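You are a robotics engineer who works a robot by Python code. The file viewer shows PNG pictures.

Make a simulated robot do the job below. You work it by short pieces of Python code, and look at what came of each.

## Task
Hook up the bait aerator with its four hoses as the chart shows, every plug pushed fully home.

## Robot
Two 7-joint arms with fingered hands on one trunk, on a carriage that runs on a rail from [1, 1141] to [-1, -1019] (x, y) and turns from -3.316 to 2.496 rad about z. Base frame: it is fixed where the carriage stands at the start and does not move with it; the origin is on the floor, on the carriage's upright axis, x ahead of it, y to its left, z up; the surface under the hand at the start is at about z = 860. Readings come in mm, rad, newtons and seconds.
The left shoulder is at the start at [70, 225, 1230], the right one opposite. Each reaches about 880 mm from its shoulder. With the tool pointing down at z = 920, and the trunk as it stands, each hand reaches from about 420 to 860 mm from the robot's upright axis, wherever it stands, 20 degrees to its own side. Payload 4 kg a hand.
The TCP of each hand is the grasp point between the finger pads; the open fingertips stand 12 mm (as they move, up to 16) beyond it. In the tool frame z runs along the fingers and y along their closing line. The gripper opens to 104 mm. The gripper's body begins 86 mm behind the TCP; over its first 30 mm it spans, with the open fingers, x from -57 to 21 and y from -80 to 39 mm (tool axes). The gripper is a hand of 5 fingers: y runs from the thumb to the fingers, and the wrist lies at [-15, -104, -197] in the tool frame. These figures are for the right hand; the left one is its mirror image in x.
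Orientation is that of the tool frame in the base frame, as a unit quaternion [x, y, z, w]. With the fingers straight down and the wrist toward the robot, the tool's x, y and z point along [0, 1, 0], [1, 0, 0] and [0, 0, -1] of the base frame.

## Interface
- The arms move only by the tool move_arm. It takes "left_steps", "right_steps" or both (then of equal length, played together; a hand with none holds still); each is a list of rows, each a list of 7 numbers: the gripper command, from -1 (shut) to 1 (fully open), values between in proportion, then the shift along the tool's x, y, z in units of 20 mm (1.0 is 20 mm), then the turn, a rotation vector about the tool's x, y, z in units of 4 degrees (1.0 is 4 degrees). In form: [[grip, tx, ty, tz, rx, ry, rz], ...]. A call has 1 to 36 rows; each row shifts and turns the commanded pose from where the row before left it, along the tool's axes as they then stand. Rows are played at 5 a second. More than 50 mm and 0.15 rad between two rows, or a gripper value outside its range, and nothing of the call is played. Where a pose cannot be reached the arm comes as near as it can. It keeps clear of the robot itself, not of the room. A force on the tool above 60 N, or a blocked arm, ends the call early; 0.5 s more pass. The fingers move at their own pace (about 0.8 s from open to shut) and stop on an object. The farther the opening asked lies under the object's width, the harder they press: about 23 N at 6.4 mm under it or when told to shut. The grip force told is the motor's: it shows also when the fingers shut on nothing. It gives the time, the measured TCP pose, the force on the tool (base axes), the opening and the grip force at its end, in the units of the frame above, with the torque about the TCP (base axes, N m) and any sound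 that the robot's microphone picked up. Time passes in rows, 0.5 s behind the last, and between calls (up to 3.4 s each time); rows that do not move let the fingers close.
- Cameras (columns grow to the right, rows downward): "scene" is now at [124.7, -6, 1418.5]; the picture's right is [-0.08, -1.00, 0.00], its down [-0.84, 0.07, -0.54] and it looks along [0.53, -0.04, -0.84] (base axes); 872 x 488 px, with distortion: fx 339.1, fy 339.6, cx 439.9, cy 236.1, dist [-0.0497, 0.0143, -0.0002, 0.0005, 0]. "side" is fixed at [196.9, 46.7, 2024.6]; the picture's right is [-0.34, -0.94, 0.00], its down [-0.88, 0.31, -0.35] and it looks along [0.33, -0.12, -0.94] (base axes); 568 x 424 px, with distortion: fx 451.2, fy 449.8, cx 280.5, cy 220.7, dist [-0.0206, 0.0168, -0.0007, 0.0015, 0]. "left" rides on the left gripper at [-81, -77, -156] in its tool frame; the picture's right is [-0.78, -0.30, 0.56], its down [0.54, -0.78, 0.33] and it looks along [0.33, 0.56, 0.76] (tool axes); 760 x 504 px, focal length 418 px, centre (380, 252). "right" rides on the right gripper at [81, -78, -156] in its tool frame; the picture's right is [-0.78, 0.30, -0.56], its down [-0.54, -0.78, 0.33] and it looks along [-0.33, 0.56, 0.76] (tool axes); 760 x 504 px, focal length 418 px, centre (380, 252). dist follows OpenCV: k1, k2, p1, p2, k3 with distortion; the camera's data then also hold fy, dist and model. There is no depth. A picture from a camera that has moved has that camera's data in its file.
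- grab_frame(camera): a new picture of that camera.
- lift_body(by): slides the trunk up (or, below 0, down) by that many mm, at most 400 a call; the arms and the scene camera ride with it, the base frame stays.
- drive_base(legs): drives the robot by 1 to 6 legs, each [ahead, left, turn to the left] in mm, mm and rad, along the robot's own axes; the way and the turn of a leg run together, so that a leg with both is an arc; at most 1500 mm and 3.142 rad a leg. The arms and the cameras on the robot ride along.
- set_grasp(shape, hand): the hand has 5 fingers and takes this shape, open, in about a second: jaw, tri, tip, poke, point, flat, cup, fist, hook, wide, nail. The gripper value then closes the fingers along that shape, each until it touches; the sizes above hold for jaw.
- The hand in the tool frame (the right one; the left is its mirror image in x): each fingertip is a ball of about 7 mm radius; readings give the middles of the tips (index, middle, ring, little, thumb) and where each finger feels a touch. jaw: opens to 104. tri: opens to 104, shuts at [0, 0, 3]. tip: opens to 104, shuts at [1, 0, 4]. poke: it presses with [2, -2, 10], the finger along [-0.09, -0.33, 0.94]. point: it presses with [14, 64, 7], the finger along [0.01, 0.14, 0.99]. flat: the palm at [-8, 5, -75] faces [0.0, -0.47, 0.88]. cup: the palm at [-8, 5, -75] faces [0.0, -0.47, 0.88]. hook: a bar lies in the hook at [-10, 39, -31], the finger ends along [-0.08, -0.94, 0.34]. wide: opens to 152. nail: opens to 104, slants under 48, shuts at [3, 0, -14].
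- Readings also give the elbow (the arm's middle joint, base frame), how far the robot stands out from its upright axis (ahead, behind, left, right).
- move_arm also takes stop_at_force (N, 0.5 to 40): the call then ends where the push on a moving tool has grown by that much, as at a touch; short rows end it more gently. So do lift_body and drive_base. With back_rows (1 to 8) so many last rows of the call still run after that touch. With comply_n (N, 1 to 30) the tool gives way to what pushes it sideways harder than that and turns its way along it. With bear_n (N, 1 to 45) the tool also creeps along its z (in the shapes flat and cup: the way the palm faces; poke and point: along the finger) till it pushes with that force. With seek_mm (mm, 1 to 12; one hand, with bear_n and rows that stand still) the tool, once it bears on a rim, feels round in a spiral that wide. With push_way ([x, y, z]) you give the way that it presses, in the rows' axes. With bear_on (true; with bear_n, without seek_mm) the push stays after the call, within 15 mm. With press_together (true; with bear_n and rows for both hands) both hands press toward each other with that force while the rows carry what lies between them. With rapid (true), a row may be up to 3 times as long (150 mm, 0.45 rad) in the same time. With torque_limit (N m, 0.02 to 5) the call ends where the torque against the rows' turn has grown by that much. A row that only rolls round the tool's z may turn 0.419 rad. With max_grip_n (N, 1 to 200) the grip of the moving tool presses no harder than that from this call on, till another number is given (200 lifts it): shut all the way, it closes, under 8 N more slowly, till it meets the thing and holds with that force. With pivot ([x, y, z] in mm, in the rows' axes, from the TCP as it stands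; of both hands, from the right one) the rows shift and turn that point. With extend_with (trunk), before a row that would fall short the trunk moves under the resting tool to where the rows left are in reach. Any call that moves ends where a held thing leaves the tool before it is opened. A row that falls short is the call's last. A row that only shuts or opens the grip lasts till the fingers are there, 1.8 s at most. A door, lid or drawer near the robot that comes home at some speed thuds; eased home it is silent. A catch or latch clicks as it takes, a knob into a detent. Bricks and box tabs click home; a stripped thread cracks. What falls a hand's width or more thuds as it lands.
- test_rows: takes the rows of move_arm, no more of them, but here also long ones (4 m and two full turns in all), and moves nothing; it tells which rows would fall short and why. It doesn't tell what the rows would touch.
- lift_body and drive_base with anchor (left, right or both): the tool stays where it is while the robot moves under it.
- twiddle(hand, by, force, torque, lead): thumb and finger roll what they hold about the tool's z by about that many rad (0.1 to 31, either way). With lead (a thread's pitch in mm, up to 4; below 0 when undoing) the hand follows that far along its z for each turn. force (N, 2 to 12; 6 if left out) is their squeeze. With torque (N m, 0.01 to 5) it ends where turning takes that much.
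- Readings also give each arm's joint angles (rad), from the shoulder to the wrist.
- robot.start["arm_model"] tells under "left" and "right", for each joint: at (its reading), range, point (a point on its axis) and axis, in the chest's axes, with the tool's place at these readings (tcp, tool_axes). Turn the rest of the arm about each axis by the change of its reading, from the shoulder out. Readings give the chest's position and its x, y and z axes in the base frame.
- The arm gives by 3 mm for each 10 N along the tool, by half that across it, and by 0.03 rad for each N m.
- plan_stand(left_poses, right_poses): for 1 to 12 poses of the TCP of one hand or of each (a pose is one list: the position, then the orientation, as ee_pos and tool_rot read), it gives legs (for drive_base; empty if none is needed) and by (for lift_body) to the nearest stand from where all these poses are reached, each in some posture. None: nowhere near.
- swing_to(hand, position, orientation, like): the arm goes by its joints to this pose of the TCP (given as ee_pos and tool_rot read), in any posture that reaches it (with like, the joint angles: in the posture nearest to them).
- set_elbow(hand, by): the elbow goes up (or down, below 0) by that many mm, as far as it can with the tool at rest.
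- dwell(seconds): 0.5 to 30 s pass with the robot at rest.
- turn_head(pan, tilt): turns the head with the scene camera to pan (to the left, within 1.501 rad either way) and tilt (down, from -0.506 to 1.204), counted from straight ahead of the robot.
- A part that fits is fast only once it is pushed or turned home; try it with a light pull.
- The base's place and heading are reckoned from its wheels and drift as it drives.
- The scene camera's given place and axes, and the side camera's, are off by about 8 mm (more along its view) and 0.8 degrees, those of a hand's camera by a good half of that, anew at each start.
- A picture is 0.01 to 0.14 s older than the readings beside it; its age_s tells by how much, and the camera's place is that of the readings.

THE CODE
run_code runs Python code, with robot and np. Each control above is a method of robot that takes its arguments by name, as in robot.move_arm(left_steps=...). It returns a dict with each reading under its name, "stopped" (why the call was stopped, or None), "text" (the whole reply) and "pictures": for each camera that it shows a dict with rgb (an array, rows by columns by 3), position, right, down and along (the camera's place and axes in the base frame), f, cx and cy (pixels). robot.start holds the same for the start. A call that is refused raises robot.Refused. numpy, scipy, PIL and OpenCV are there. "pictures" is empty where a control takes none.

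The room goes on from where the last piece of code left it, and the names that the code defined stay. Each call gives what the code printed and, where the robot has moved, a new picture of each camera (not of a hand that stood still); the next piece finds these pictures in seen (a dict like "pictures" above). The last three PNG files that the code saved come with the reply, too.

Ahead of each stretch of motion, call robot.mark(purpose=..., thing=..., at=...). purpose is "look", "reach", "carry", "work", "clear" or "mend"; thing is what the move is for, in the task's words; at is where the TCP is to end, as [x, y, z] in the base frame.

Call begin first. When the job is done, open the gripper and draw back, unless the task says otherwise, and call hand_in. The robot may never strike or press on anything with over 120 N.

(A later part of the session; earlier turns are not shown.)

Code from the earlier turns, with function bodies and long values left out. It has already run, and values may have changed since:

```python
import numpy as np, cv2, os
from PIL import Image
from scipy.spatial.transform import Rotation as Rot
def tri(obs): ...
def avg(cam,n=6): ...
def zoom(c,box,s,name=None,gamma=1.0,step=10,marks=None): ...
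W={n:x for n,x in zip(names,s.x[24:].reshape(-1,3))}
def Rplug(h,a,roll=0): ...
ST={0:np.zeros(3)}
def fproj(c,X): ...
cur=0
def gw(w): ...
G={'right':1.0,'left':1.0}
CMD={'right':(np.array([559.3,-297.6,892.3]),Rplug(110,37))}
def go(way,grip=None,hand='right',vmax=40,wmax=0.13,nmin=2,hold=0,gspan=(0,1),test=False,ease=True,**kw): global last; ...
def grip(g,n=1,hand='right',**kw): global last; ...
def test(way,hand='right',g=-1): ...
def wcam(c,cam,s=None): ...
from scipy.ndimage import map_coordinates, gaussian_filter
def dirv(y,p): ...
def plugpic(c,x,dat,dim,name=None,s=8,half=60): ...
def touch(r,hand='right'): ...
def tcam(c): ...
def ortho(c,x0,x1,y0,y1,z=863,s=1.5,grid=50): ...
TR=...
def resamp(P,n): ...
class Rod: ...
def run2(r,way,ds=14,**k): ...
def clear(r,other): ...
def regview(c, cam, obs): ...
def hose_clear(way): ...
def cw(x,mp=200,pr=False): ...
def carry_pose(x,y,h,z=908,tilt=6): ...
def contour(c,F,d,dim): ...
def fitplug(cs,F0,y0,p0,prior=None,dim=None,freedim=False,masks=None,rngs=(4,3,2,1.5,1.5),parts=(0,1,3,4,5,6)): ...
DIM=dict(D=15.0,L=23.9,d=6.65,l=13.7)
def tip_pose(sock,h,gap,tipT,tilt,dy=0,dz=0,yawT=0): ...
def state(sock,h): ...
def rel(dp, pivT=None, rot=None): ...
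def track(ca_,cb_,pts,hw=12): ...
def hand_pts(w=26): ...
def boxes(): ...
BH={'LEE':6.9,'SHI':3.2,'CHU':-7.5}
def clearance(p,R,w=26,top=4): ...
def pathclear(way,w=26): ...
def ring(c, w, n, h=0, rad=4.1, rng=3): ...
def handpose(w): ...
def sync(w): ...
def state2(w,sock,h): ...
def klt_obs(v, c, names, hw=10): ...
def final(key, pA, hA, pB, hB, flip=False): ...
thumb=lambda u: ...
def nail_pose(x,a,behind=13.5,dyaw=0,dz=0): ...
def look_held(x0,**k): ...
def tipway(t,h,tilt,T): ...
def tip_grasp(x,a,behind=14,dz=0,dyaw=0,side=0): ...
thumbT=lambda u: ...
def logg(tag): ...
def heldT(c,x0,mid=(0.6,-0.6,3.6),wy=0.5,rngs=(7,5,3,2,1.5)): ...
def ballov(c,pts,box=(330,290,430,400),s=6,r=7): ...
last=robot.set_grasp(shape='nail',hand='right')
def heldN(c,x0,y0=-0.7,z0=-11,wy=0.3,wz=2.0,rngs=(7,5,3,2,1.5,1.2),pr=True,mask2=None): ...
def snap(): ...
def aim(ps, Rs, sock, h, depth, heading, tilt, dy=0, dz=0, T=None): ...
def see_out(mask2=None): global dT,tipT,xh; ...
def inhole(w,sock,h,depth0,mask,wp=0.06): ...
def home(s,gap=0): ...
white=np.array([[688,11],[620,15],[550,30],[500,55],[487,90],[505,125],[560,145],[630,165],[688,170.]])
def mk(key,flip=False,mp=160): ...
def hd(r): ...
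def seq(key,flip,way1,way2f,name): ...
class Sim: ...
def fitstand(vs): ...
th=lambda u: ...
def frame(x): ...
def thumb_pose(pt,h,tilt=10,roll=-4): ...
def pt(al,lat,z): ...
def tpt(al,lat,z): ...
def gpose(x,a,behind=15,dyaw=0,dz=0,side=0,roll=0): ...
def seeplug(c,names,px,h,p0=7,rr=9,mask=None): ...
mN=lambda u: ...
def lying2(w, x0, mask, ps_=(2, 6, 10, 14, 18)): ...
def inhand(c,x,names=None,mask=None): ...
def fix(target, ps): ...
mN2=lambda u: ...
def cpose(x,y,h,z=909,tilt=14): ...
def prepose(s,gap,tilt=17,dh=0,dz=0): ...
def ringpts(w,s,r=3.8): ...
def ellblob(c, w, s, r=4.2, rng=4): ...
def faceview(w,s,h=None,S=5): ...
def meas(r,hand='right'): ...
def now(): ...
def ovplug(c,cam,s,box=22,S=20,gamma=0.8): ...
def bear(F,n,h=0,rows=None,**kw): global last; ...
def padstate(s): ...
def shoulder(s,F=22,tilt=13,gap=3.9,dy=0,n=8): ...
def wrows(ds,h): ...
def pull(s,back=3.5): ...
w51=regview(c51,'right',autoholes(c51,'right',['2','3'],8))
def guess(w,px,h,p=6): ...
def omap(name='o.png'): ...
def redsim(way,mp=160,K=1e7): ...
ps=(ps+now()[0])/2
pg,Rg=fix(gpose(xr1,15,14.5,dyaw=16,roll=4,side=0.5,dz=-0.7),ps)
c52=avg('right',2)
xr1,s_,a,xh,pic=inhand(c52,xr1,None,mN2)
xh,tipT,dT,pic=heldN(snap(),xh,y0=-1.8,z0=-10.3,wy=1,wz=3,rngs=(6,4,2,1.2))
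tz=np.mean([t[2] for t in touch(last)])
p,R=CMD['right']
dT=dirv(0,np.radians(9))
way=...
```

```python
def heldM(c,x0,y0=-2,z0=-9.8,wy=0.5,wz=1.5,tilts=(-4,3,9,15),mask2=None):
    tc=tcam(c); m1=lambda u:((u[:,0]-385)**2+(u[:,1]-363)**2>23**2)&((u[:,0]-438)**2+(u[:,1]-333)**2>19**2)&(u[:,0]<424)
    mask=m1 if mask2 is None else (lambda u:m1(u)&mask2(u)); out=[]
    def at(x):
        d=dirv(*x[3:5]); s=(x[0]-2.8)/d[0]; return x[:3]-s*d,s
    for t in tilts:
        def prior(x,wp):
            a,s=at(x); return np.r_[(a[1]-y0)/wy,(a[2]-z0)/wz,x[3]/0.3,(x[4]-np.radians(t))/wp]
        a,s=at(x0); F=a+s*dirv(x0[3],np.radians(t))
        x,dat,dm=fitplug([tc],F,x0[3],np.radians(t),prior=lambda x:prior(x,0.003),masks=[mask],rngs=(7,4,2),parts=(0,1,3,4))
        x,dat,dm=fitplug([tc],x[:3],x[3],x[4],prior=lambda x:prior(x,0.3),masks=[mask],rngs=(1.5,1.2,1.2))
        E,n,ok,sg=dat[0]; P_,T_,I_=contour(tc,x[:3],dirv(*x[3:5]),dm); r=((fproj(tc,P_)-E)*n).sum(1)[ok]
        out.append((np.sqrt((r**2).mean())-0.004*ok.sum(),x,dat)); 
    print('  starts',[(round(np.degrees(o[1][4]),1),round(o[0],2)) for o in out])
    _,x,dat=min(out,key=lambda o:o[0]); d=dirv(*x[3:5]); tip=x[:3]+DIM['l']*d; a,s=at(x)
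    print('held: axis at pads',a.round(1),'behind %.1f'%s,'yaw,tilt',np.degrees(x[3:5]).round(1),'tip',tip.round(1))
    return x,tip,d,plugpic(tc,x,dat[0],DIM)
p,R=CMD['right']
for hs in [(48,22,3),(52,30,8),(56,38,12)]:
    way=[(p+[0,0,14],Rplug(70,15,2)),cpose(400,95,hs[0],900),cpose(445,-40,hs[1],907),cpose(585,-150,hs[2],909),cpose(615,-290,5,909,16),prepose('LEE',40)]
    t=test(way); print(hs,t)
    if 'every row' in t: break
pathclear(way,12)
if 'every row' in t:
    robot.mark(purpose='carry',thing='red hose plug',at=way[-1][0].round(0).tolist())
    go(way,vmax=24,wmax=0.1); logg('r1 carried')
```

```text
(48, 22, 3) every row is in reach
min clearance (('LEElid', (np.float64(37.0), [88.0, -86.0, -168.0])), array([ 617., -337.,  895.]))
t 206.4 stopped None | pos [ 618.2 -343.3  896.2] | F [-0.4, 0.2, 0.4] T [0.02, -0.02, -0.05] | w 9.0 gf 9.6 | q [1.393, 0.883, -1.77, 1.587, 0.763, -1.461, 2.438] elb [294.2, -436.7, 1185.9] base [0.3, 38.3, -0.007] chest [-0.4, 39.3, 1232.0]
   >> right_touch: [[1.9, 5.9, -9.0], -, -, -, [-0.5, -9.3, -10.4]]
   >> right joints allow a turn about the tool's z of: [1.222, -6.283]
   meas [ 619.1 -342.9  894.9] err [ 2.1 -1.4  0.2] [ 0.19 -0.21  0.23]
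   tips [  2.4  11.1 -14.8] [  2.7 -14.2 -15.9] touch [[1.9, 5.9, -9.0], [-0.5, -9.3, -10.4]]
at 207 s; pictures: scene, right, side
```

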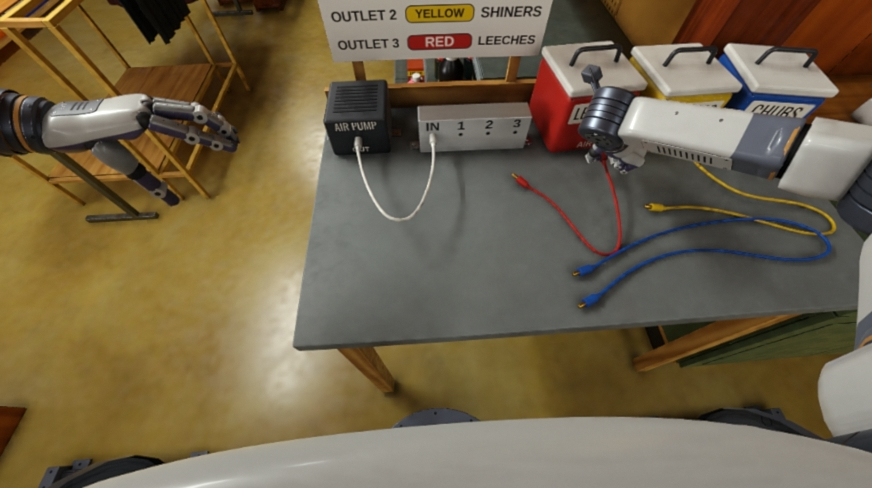

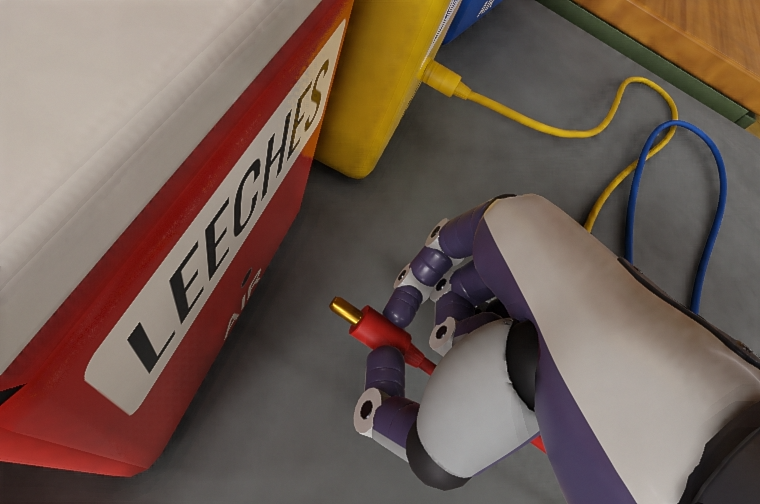

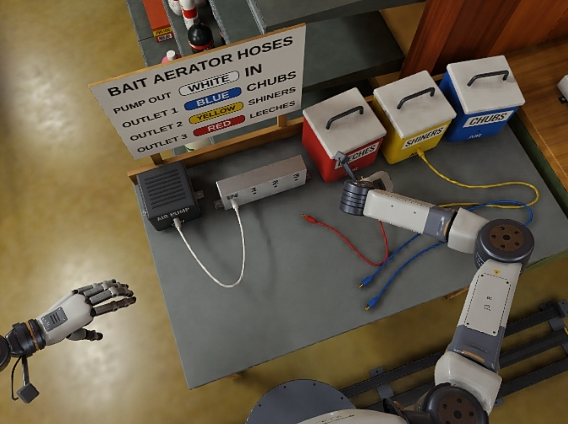

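```python
def bucket_heading(w,s):
    for it in range(3):
        im=faceview(w,s).astype(float); g=gaussian_filter(im.min(2),(1.5,6)); g[::100]=g[1::100]
        cols=np.r_[200:440:20,470:720:20]; out=[]
        for sg,(r0,r1) in ((-1,(325,398)),(1,(103,160))):
            im2=faceview(w,s)[...,2].astype(float); im2[::100]=im2[1::100]; im2=faceview(w,s).min(2).astype(float); im2[::100]=im2[1::100]
            gg=np.gradient(gaussian_filter(im2,(2,5)),axis=0)*sg; rr=r0+gg[r0:r1][:,cols].argmax(0); k=np.polyfit(cols,rr,1)
            ok=np.abs(np.polyval(k,cols)-rr)<4; k=np.polyfit(cols[ok],rr[ok],1); z=110-np.polyval(k,450)/5
            n=dirv(np.radians(BH[s]),0); v=w['position']-W[s]; out.append((np.degrees(-k[0]*(-(v@n))/(v[2]-z)),z))
        BH[s]+=float(np.mean([o[0] for o in out])); print('heading',s,round(BH[s],2),np.round(out,2).tolist())
c53=avg('right',4); w=wcam(c53,'right')
o53={'LEE':ellblob(c53,w,'LEE')}; w53=regview(c53,'right',o53)
bucket_heading(w53,'LEE'); h=BH['LEE']
xh[3]=np.radians(7); xh,tipT,dT,pic=heldM(c53,xh); Image.fromarray(pic).save('p.png')
Image.fromarray(faceview(w53,'LEE')).save('f.png'); state('LEE',h); state2(w53,'LEE',h)
```

```text
hole LEE [3.12 0.75]
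  reg right [-1.06 -0.3  -0.32] [ 0.01 -0.04  0.01]
heading LEE 6.87 [[-0.04, 38.0], [-0.02, 85.82]]
heading LEE 6.87 [[0.0, 38.0], [0.0, 85.8]]
heading LEE 6.87 [[0.0, 38.0], [0.0, 85.8]]
  starts [(np.float64(1.4), np.float64(0.11)), (np.float64(6.8), np.float64(0.02)), (np.float64(6.9), np.float64(0.02)), (np.float64(6.9), np.float64(0.02))]
held: axis at pads [ 2.8 -1.5 -9.8] behind 15.5 yaw,tilt [7.4 6.9] tip [31.6  2.2 -6.2]
tip rel hole (in,left,up) [-38.09  -5.78   1.67] plug heading -7.2 pitch 10.2
seen: tip rel hole (in,left,up) [-36.84  -5.32   1.73] plug heading -7.1 pitch 10.1
at 207 s; pictures: p.png, f.png
```

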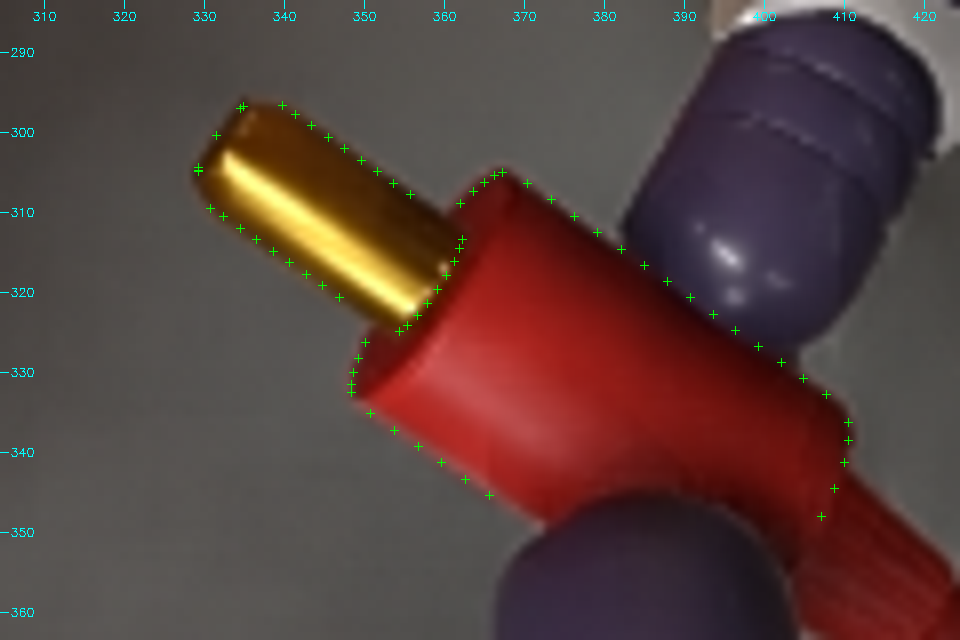

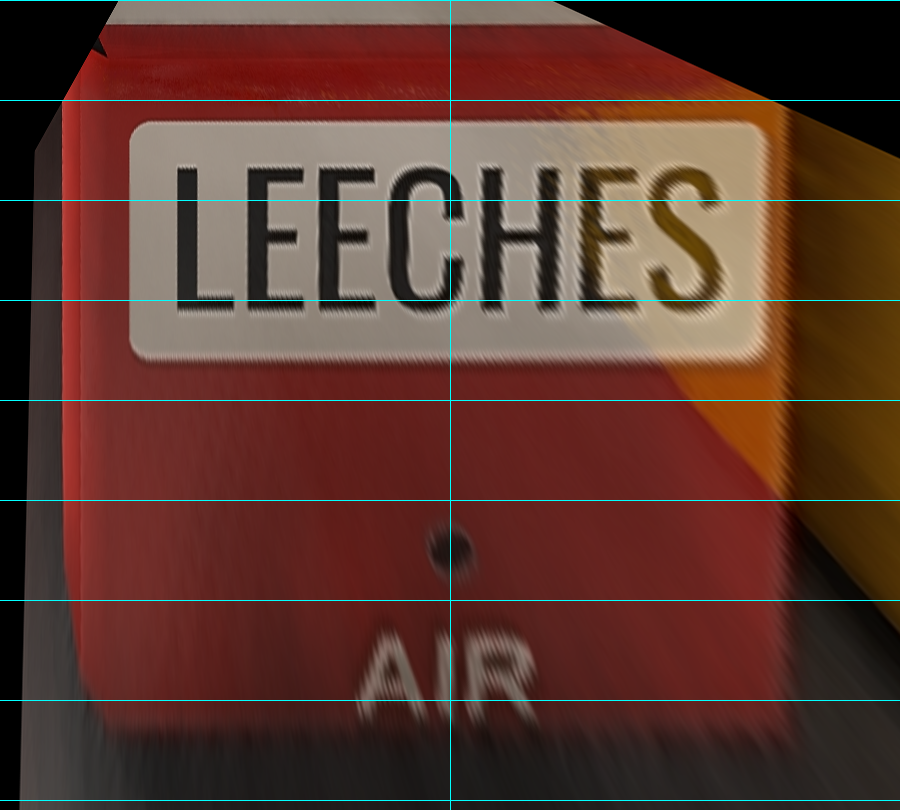

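```python
def brows(ds,h):
    R=CMD['right'][1]; nn=dirv(np.radians(h)-ST[cur][2],0); ll=np.cross([0,0,1],nn)
    return [[G['right']]+list(R.T@(f*nn+a*ll+np.array([0,0,b]))/20)+[0,0,0] for f,a,b in ds]
def sideF(h):
    nn=dirv(np.radians(h)-ST[cur][2],0); B=np.c_[nn,np.cross([0,0,1],nn),[0,0,1]]; print('   force (in,left,up)',(np.array(last['right_ft_force'])@B).round(1),'torque',(np.array(last['right_torque'])@B).round(2))
def enter(s,ps,Rs,hh,t0,t1,dz1):
    h=BH.get(s,0); a=aim(ps,Rs,s,h,-4,hh,t0,dz=0.2)
    go([a],vmax=10,wmax=0.04); off,_=state(s,h); ps,Rs=now()
    go([aim(ps,Rs,s,h,-1,hh,t0,dz=0.2),aim(ps,Rs,s,h,7.5,hh,t1,dz=dz1)],vmax=2.2,wmax=0.02,stop_at_force=4); logg(s+' engage'); sideF(h)
    return state(s,h)[0]
ps,Rs=handpose(w53); pn,Rn=now(); ps=(2*ps+pn)/3; Rs=Rot.from_matrix(np.array([Rs,Rn])).mean().as_matrix()
print(clearance(*aim(ps,Rs,'LEE',h,16.5,h+6,10.5),12,2))
robot.mark(purpose='carry',thing='red hose plug',at=[662,-336,899])
off=enter('LEE',ps,Rs,h+6,13,10.5,1.0)
if off[0]>3 and abs(last['right_ft_force'][0])<2.5:
    robot.mark(purpose='work',thing='red hose plug',at=[668,-335,899])
    f=(11.5-off[0])/4
    bear(16,0,h,rows=brows([(f,0.3-off[1]/4,(1.3-off[2])/4)]*4+[(0,0.7,0)]*4,h),max_grip_n=14); logg('r1 bear'); sideF(h); state('LEE',h)
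```

```text
[('LEE', (np.float64(6.5), [1.0, 31.0, -17.0])), ('LEElid', (np.float64(10.1), [12.0, -5.0, -105.0]))]
t 208.0 stopped None | pos [ 648.8 -335.7  895.9] | F [-0.1, -0.8, -0.7] T [-0.01, -0.04, 0.02] | w 9.0 gf 10.4 | q [1.401, 0.806, -1.758, 1.442, 0.808, -1.405, 2.25] elb [317.1, -415.7, 1185.2] base [0.3, 38.3, -0.007] chest [-0.5, 39.3, 1232.0]
   >> right_touch: [[2.1, 6.2, -9.7], -, -, -, [-0.4, -9.4, -9.5]]
   >> right joints allow a turn about the tool's z of: [1.571, -1.745]
   meas [ 649.9 -335.7  894.5] err [ 1.2 -0.4 -0.7] [ 0.09 -0.16  0.19]
tip rel hole (in,left,up) [-5.58  0.78 -0.83] plug heading -1.2 pitch 6.1
t 210.2 stopped stopped in row 8 (right hand): the force on the tool changed by as much as was asked; the commanded pose now lies on the row's line, as far along as the tool got | pos [ 659.1 -334.7  899.4] | F [0.6, -1.6, -0.3] T [0.04, 0.03, -0.05] | w 8.5 gf 9.8 | q [1.408, 0.766, -1.745, 1.368, 0.841, -1.419, 2.187] elb [322.8, -407.1, 1184.0] base [0.3, 38.3, -0.007] chest [-0.4, 38.9, 1232.0]
   >> right_touch: [[5.6, 5.9, -9.0], -, -, -, [0.2, -7.6, -9.9]]
   >> right joints allow a turn about the tool's z of: [1.396, -1.571]
   >> stopped in row 8 (right hand): the force on the tool changed by as much as was asked; the commanded pose now lies on the row's line, as far along as the tool got
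   meas [ 659.5 -335.3  897.6] err [-1.7 -0.7 -0.8] [ 0.32 -0.47  0.18]
   tips [  3.2  11.1 -12.9] [  2.7 -14.2 -15.9] touch [[5.6, 5.9, -9.0], [0.2, -7.6, -9.9]]
   force (in,left,up) [ 0.4 -1.7 -0.3] torque [ 0.04  0.02 -0.05]
tip rel hole (in,left,up) [4.44 0.05 1.18] plug heading -1.2 pitch 4.0
t 212.1 stopped None | pos [ 669.9 -334.5  897. ] | F [-9.3, -5.5, 0.2] T [0.06, -0.1, -0.11] | w 8.2 gf 14.3 | q [1.403, 0.73, -1.735, 1.306, 0.846, -1.412, 2.166] elb [331.0, -398.8, 1185.3] base [0.3, 38.2, -0.007] chest [-1.6, 38.3, 1231.6]
   >> right_touch: [[3.6, 6.8, -10.8], -, -, -, [-0.9, -7.9, -10.9]]
   >> right joints allow a turn about the tool's z of: [1.047, -1.571]
   >> heard: snap
   meas [ 670.46 -334.02  897.16]
   tips [  3.2  11.1 -12.9] [  1.1 -12.2 -16. ] touch [[3.6, 6.8, -10.8], [-0.9, -7.9, -10.9]]
   force (in,left,up) [-9.9 -4.3  0.2] torque [ 0.05 -0.11 -0.11]
tip rel hole (in,left,up) [15.51 -0.19  0.75] plug heading -1.5 pitch 4.0
at 212 s; pictures: scene, right, side
```

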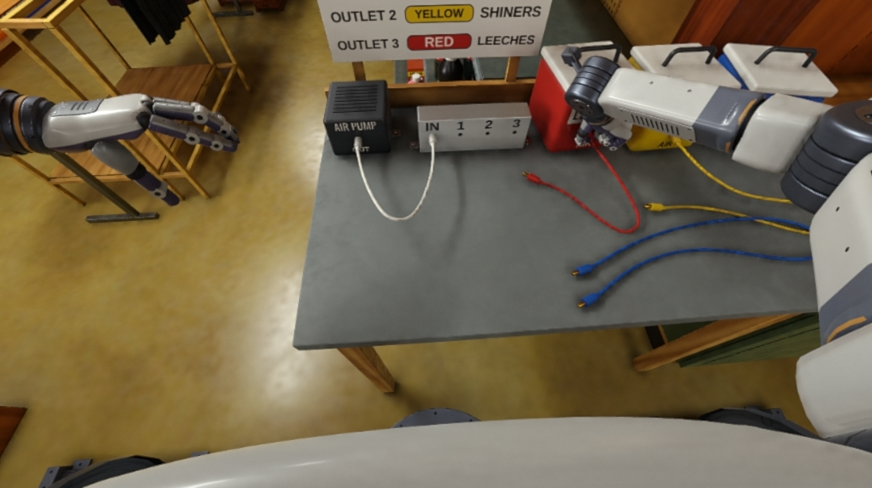

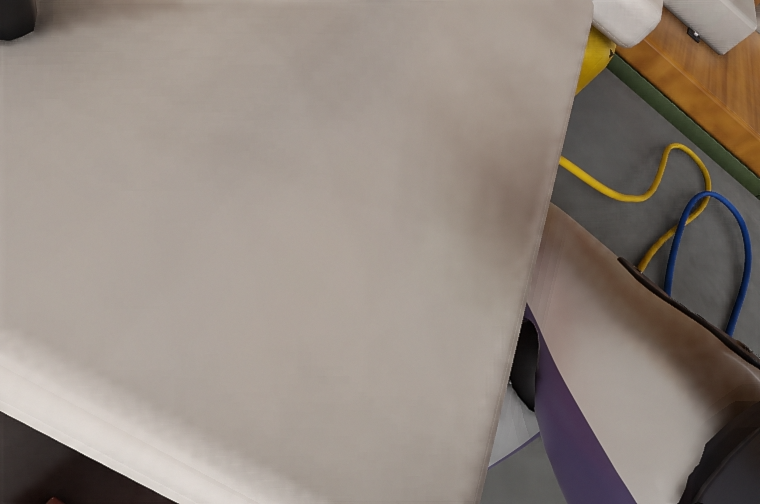

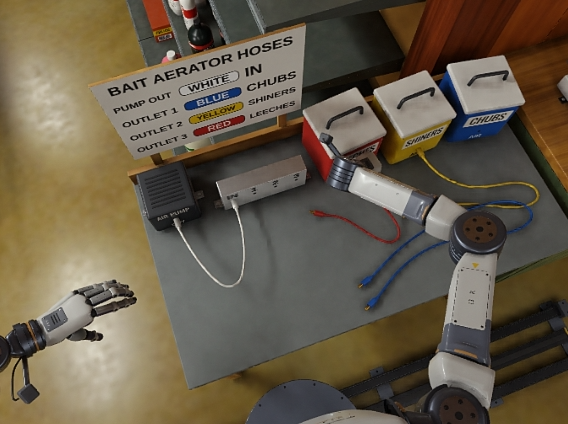

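```python
def pull(s,want=3.5):
    h=BH.get(s,0); nn=dirv(np.radians(h)-ST[cur][2],0); ll=np.cross([0,0,1],nn); F=np.array(last['right_ft_force']); p,R=CMD['right']; pm,_=meas(last)
    go([(p+nn*((F@nn)-want)/1.75+ll*np.clip((F@ll)/1.2+(F@nn)*0.05,-4.5,4.5),R)],vmax=3.5,nmin=3,hold=2)
    Fp=np.array(last['right_mean force'])@nn; print('   pull %.1f N, hand moved %.1f'%(Fp,(meas(last)[0]-pm)@nn)); sideF(h)
    CMD['right']=(meas(last)[0]-nn*Fp/2.2,R); return Fp
sc=avg('scene',4); sd=avg('side',4)
P_t=tri([(wcam(sc,'scene'),(524,173.5)),(wcam(sd,'side'),(311,211))])[0]; P_c=tri([(wcam(sc,'scene'),(533,179)),(wcam(sd,'side'),(319.5,214))])[0]; print(P_t,P_c)
Image.fromarray(np.hstack([zoom(sc,(510,160,560,200),14),zoom(sd,(295,193,345,233),14)])).save('r.png')
robot.mark(purpose='work',thing='red hose plug',at=[667,-335,897])
Fp=pull('LEE'); logg('r1 pull')
```

```text
[ 611.58 -181.27  871.72] [ 596.57 -199.35  869.46]
t 213.4 stopped None | pos [ 668.1 -334.6  898.1] | F [2.4, -1.4, 0.3] T [-0.01, 0.04, -0.05] | w 8.0 gf 14.2 | q [1.401, 0.744, -1.731, 1.326, 0.841, -1.41, 2.164] elb [329.4, -399.9, 1184.1] base [0.3, 38.3, -0.007] chest [-0.1, 39.2, 1231.5]
   >> left_mean force: [-0.18, 0.09, -0.27]
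   >> right_mean force: [2.35, -1.58, -0.18]
   >> right_touch: [[4.2, 6.5, -9.6], -, -, -, [1.0, -8.2, -10.3]]
   >> right joints allow a turn about the tool's z of: [1.222, -1.571]
   meas [ 668.6 -334.2  896.9] err [ 2.4  4.4 -0.3] [ 0.04 -0.07  0.11]
   pull 2.1 N, hand moved -1.9
   force (in,left,up) [ 2.2 -1.7  0.3] torque [-0.01  0.04 -0.05]
   tips [  3.2  11.1 -12.9] [  2.6 -12.6 -15. ] touch [[4.2, 6.5, -9.6], [1.0, -8.2, -10.3]]
at 213 s; pictures: scene, side, r.png
```

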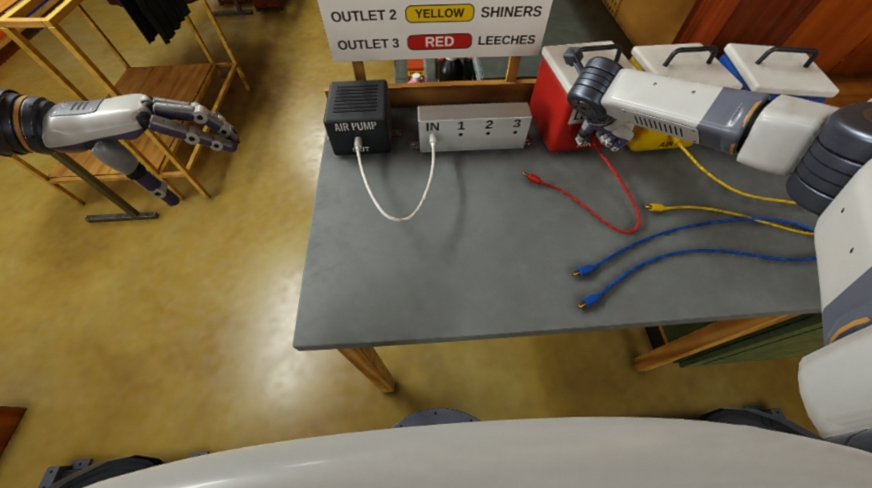

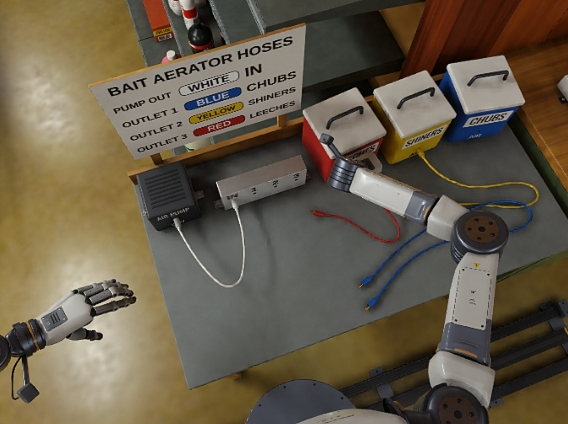

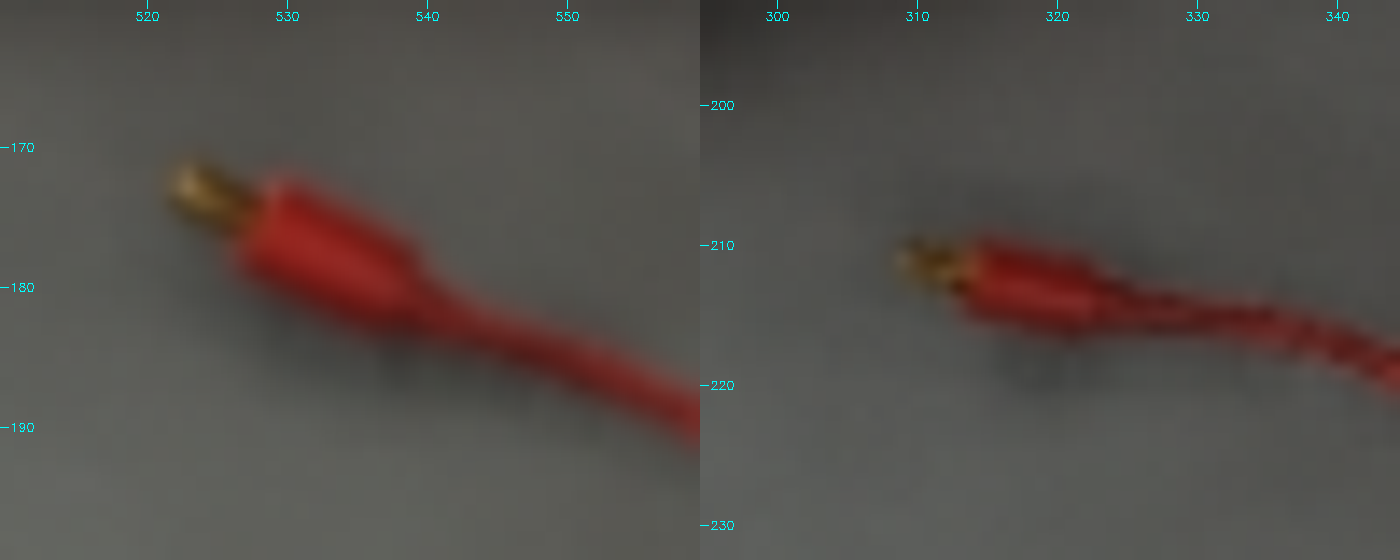

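```python
def release(s,w=22):
    p=meas(last)[0]; R=CMD['right'][1]; go([(p,R)],grip=gw(w),nmin=2,gspan=(0,0.5),max_grip_n=10)
    return p-6*dirv(np.radians(BH.get(s,0))-ST[cur][2],0)+[0,0,20],R
robot.mark(purpose='clear',thing='red hose plug',at=[662,-335,917])
up_=release('LEE')
hov=np.array([601,-196,888.]); Rh=Rplug(54,18)
way=[up_,((630,-310,935),Rplug(20,16)),((603,-225,920),Rplug(46,18)),(hov,Rh)]; pathclear(way,30)
robot.mark(purpose='reach',thing='red hose plug',at=hov.tolist())
go(way,grip=gw(30),gspan=(0.4,0.9),vmax=20,wmax=0.12)
c54=avg('right',4)
```

```text
t 215.0 stopped None | pos [ 668.  -334.7  897.9] | F [-0.3, 0.3, -0.6] T [-0.01, 0.02, -0.04] | w 22.7 gf 0.0 | q [1.401, 0.744, -1.731, 1.325, 0.841, -1.41, 2.164] elb [324.4, -401.7, 1181.7] base [0.3, 38.3, -0.007] chest [-0.5, 39.3, 1231.5]
   >> right joints allow a turn about the tool's z of: [1.222, -1.571]
   meas [ 668.4 -334.3  896.6] err [-0.1 -0.  -0.3] [ 0.   -0.06  0.13]
min clearance (('LEE', (np.float64(7.0), [1.0, 40.0, -17.0])), array([ 667., -334.,  901.]))
t 217.9 stopped None | pos [ 600.3 -195.8  889.8] | F [0.2, -0.7, -0.4] T [0.01, 0.02, -0.01] | w 28.5 gf 0.0 | q [1.372, 0.89, -1.803, 1.84, 0.578, -1.108, 2.042] elb [292.0, -437.5, 1180.8] base [0.3, 38.3, -0.007] chest [-0.4, 39.9, 1232.3]
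   >> right joints allow a turn about the tool's z of: [1.745, -6.283]
   meas [ 600.9 -195.5  888.1] err [-0.1  0.5  0.1] [-0.34  0.17  0.18]
at 218 s; pictures: scene, right, side
```

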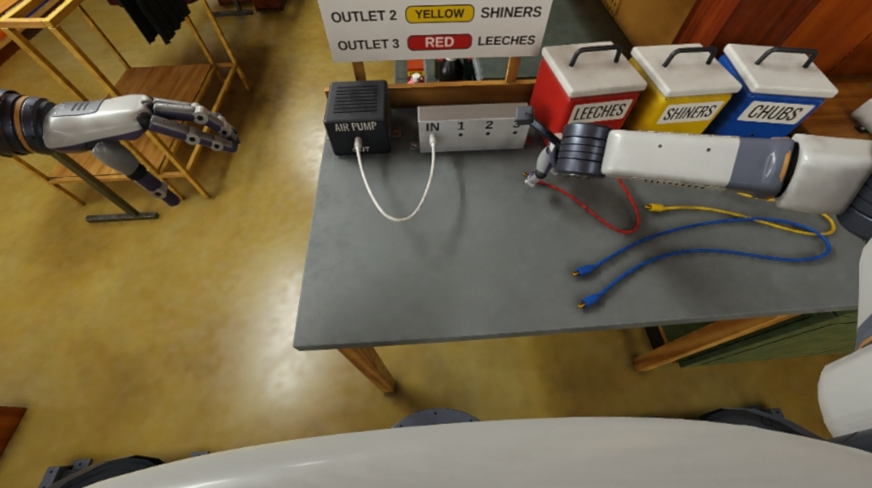

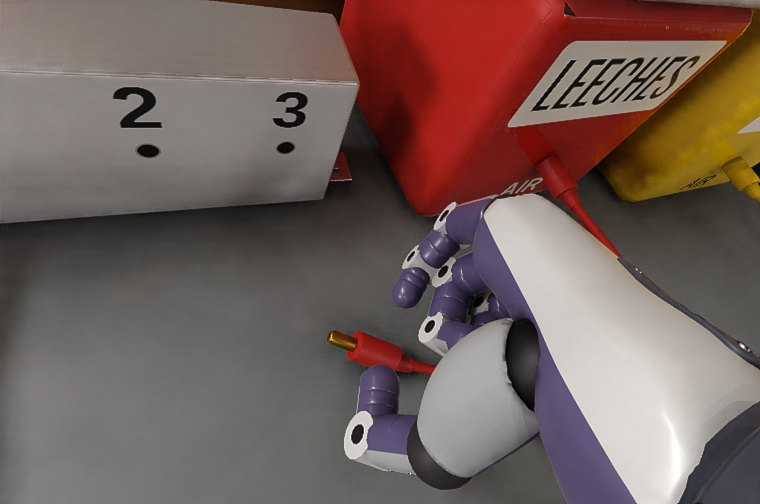

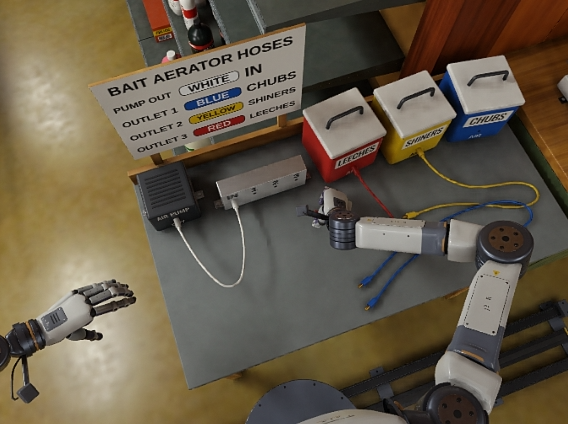

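```python
w=wcam(c54,'right'); w54=regview(c54,'right',{s:ellblob(c54,w,s) for s in ('2','3')})
x,pic0=inhole(w54,'LEE',6.9,13.7,lambda u:u[:,0]>0,wp=0.1)
xr2,p1=lying2(w54,guess(w54,(378,352),58),mN,ps_=(2,8,14))
ps,Rs=handpose(w54); ps=(2*ps+now()[0])/3
def descend(x,ps,tilt,names,dyaw=0,roll=0,side=0,behind=15.5,w=26):
    global xh
    pg,Rg=fix(gpose(x,tilt,behind,dyaw=dyaw,roll=roll,side=side,dz=-1.0),ps); print(pathclear([(pg,Rg)],w))
    go([(pg+[0,0,13],Rg),(pg,Rg)],grip=gw(w),gspan=(0,0.5),vmax=8,wmax=0.06,hold=1)
    c=avg('right',2); wv=wcam(c,'right'); ob={s:ellblob(c,wv,s) for s in names}
    wv=regview(c,'right',ob) if ob else wv
    x,pic=lying2(wv,x,mN2,ps_=(np.degrees(x[4]),)); p_,R_=handpose(wv)
    d_=dirv(*x[3:5]); F=R_.T@(x[:3]-p_); dd=R_.T@d_; s_=(F[0]-2.8)/dd[0]; a=F-s_*dd; xh=np.r_[F,np.arctan2(dd[1],dd[0]),np.arcsin(dd[2])]
    print('behind %.1f'%s_,'axis at pads',a.round(1),'dir',np.degrees(xh[3:5]).round(1),'hand',p_.round(1),now()[0].round(1))
    return abs(a[2]+11)<1.2 and abs(s_-behind)<2.2 and abs(a[1]+1)<3.5,x,pic
robot.mark(purpose='reach',thing='red hose plug',at=[599,-197,858])
ok,xr2,p2=descend(xr2,ps,max(np.degrees(xr2[4])+7,12),['2','3'])
Image.fromarray(np.vstack([pic0,p1,p2])).save('p.png')
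if ok: grip(-1,3,max_grip_n=10); logg('r2 shut')
```

```text
hole 2 [2.25 1.91]
hole 3 [0.67 1.62]
  reg right [-0.01 -0.35 -1.49] [ 0.02 -0.02  0.02]
gap to the face 0.1 heading,pitch [9.9 4.8]
2 -> [ 605.8 -187.8  872.4] [62.  14.5] rms 0.27 (np.int64(72), np.int64(10))
8 -> [ 605.6 -187.6  873.2] [62.5 15.6] rms 0.21 (np.int64(72), np.int64(10))
14 -> [ 605.5 -187.4  873.5] [62.6 16.1] rms 0.21 (np.int64(72), np.int64(10))
min clearance (('LEE', (np.float64(28.7), [2.0, 52.0, -39.0])), array([ 601., -201.,  857.]))
28.7
t 219.6 stopped None | pos [ 599.7 -201.   858.7] | F [-0.8, -0.1, 0.2] T [-0.01, -0.01, -0.01] | w 26.1 gf 0.0 | q [1.285, 0.953, -1.805, 1.789, 0.48, -0.834, 1.991] elb [271.8, -452.3, 1167.8] base [0.3, 38.3, -0.007] chest [-0.4, 39.8, 1232.3]
   >> right joints allow a turn about the tool's z of: [2.094, -6.283]
   meas [ 600.3 -200.8  857.3] err [-0.3 -0.2  0.6] [-0.16  0.29 -0.2 ]
hole 2 [5.15 2.47]
hole 3 [3.18 2.08]
  reg right [-0.98 -0.26 -1.61] [ 0.03 -0.06  0.  ]
16.086679798280315 -> [ 605.1 -187.4  873.4] [63.  16.2] rms 0.25 (np.int64(80), np.int64(10))
behind 15.3 axis at pads [  2.8  -0.9 -10.7] dir [-0.6  6.5] hand [ 599.8 -199.5  858.2] [ 600.5 -200.9  857.3]
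t 221.5 stopped None | pos [ 599.8 -201.1  858.8] | F [-0.3, 0.1, 1.0] T [-0.02, 0.01, 0.0] | w 7.3 gf 10.1 | q [1.286, 0.953, -1.805, 1.789, 0.48, -0.836, 1.993] elb [271.8, -452.3, 1167.8] base [0.3, 38.3, -0.007] chest [-0.4, 39.9, 1232.3]
   >> left_mean force: [0.11, 0.01, 0.06]
   >> right_mean force: [-0.14, -0.02, -0.13]
   >> right_touch: [[1.9, 5.3, -9.3], -, -, -, [2.6, -8.4, -11.5]]
   >> right joints allow a turn about the tool's z of: [2.094, -6.283]
   tips [3.9, 9.9, -13.3] [3.4, -14.6, -14.9]
   tips [  3.9   9.9 -13.3] [  3.4 -14.6 -14.9] touch [[1.9, 5.3, -9.3], [2.6, -8.4, -11.5]]
at 222 s; pictures: scene, right, side, p.png
```

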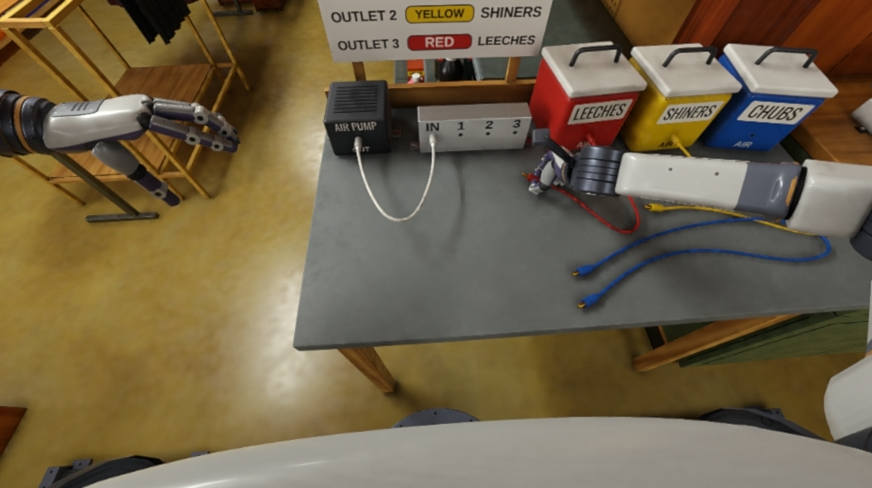

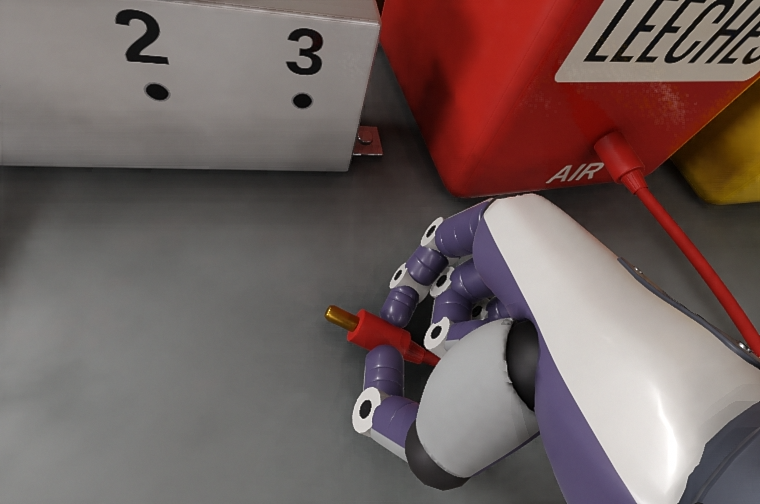

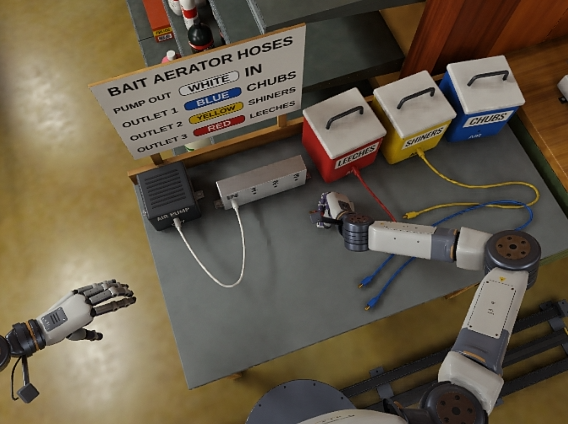

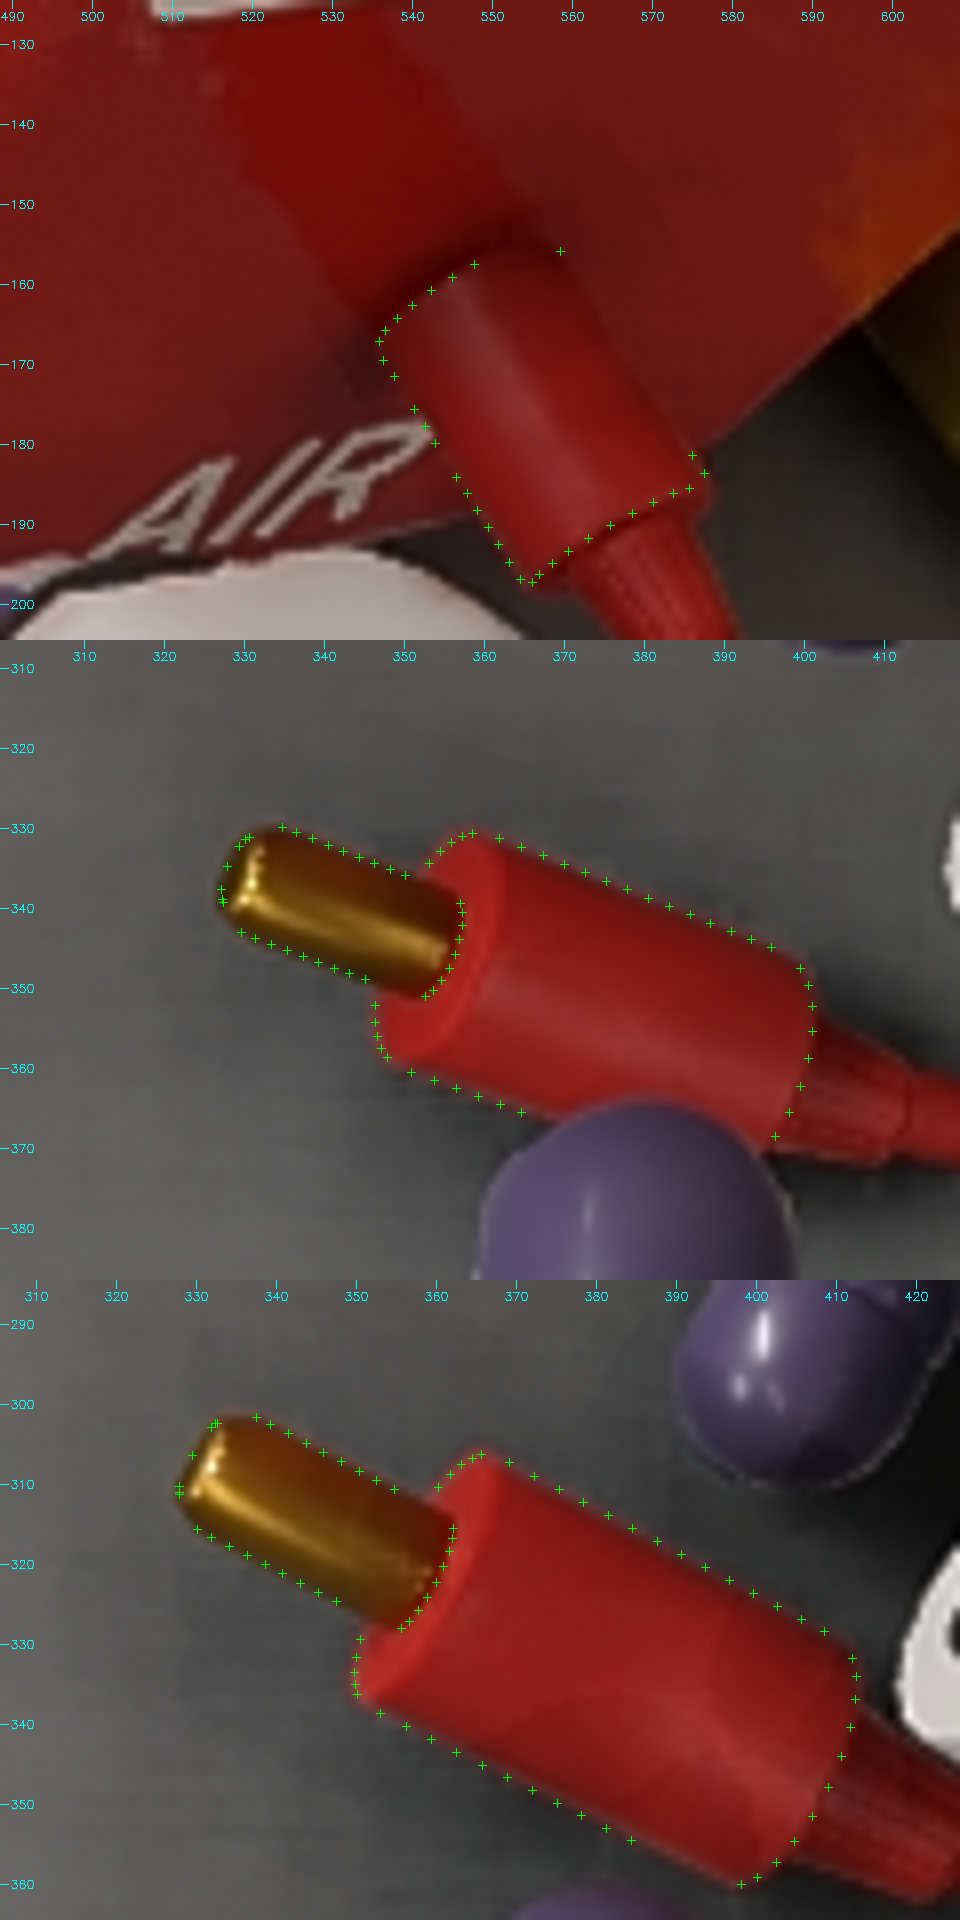

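```python
def carry_to(s,mid,gap=26,tilt=18,thing='hose plug',vmax=16):
    global tipT,dT
    p,R=CMD['right']; dT=dirv(0,np.radians(8)); tipT=np.array([2.8,-2,-9.6])+28.7*dT
    way=[(p+[0,0,12],R)]+mid+[prepose(s,gap,tilt)]
    if pathclear(way,12)<8: return
    robot.mark(purpose='carry',thing=thing,at=way[-1][0].round(0).tolist())
    r=go(way,vmax=vmax,wmax=0.1); logg(s+' carried'); return r
def lookin(s,names,rng=5):
    global xh,tipT,dT
    c=avg('right',4); w=wcam(c,'right'); w=regview(c,'right',{n:ellblob(c,w,n,rng=rng) for n in names})
    if s in BH: bucket_heading(w,s)
    xh,tipT,dT,pic=heldM(c,xh); h=BH.get(s,0); state(s,h); state2(w,s,h)
    u=fproj(w,W[s])[0].astype(int); Image.fromarray(np.vstack([pic,zoom(c,(u[0]-40,u[1]-25,u[0]+40,u[1]+25),12,marks=ringpts(w,s,4.2),gamma=.8)])).save('p.png')
    ps,Rs=handpose(w); pn,Rn=now(); return c,w,(2*ps+pn)/3,Rot.from_matrix(np.array([Rs,Rn])).mean().as_matrix()
carry_to('3',[cpose(630,-178,32,900,19)],thing='red hose plug')
c55,w55,ps,Rs=lookin('3',['2','3'])
```

```text
min clearance (('LEE', (np.float64(31.3), [2.0, 46.0, -39.0])), array([ 616., -189.,  880.]))
t 224.8 stopped None | pos [ 645.2 -171.8  895.9] | F [0.0, 0.3, -0.5] T [0.01, -0.02, 0.06] | w 6.9 gf 10.2 | q [1.307, 0.436, -1.616, 1.37, 0.775, -1.768, 2.634] elb [373.7, -311.2, 1143.2] base [0.3, 38.3, -0.007] chest [0.0, 38.7, 1230.1]
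   >> right_touch: [[1.8, 4.9, -10.1], -, -, -, [3.1, -9.7, -9.9]]
   >> right joints allow a turn about the tool's z of: [0.698, -6.283]
   meas [ 645.6 -171.8  894.7] err [-0.2 -0.9  0.4] [-0.11  0.38  0.03]
   tips [  3.9   9.9 -13.3] [  1.5 -13.8 -15.4] touch [[1.8, 4.9, -10.1], [3.1, -9.7, -9.9]]
hole 2 [ 5.42 -1.06]
hole 3 [ 4.45 -0.78]
  reg right [-1.64  0.28 -0.1 ] [-0.01 -0.05  0.  ]
  starts [(np.float64(-3.2), np.float64(0.46)), (np.float64(4.3), np.float64(0.07)), (np.float64(4.4), np.float64(0.07)), (np.float64(4.7), np.float64(0.06))]
held: axis at pads [ 2.8 -1.5 -8.8] behind 15.1 yaw,tilt [-3.9  4.7] tip [31.4 -3.4 -6.5]
tip rel hole (in,left,up) [-26.75   0.78   1.79] plug heading 4.1 pitch 12.9
seen: tip rel hole (in,left,up) [-26.13   1.58   1.91] plug heading 4.1 pitch 13.0
at 228 s; pictures: scene, right, side, p.png
```

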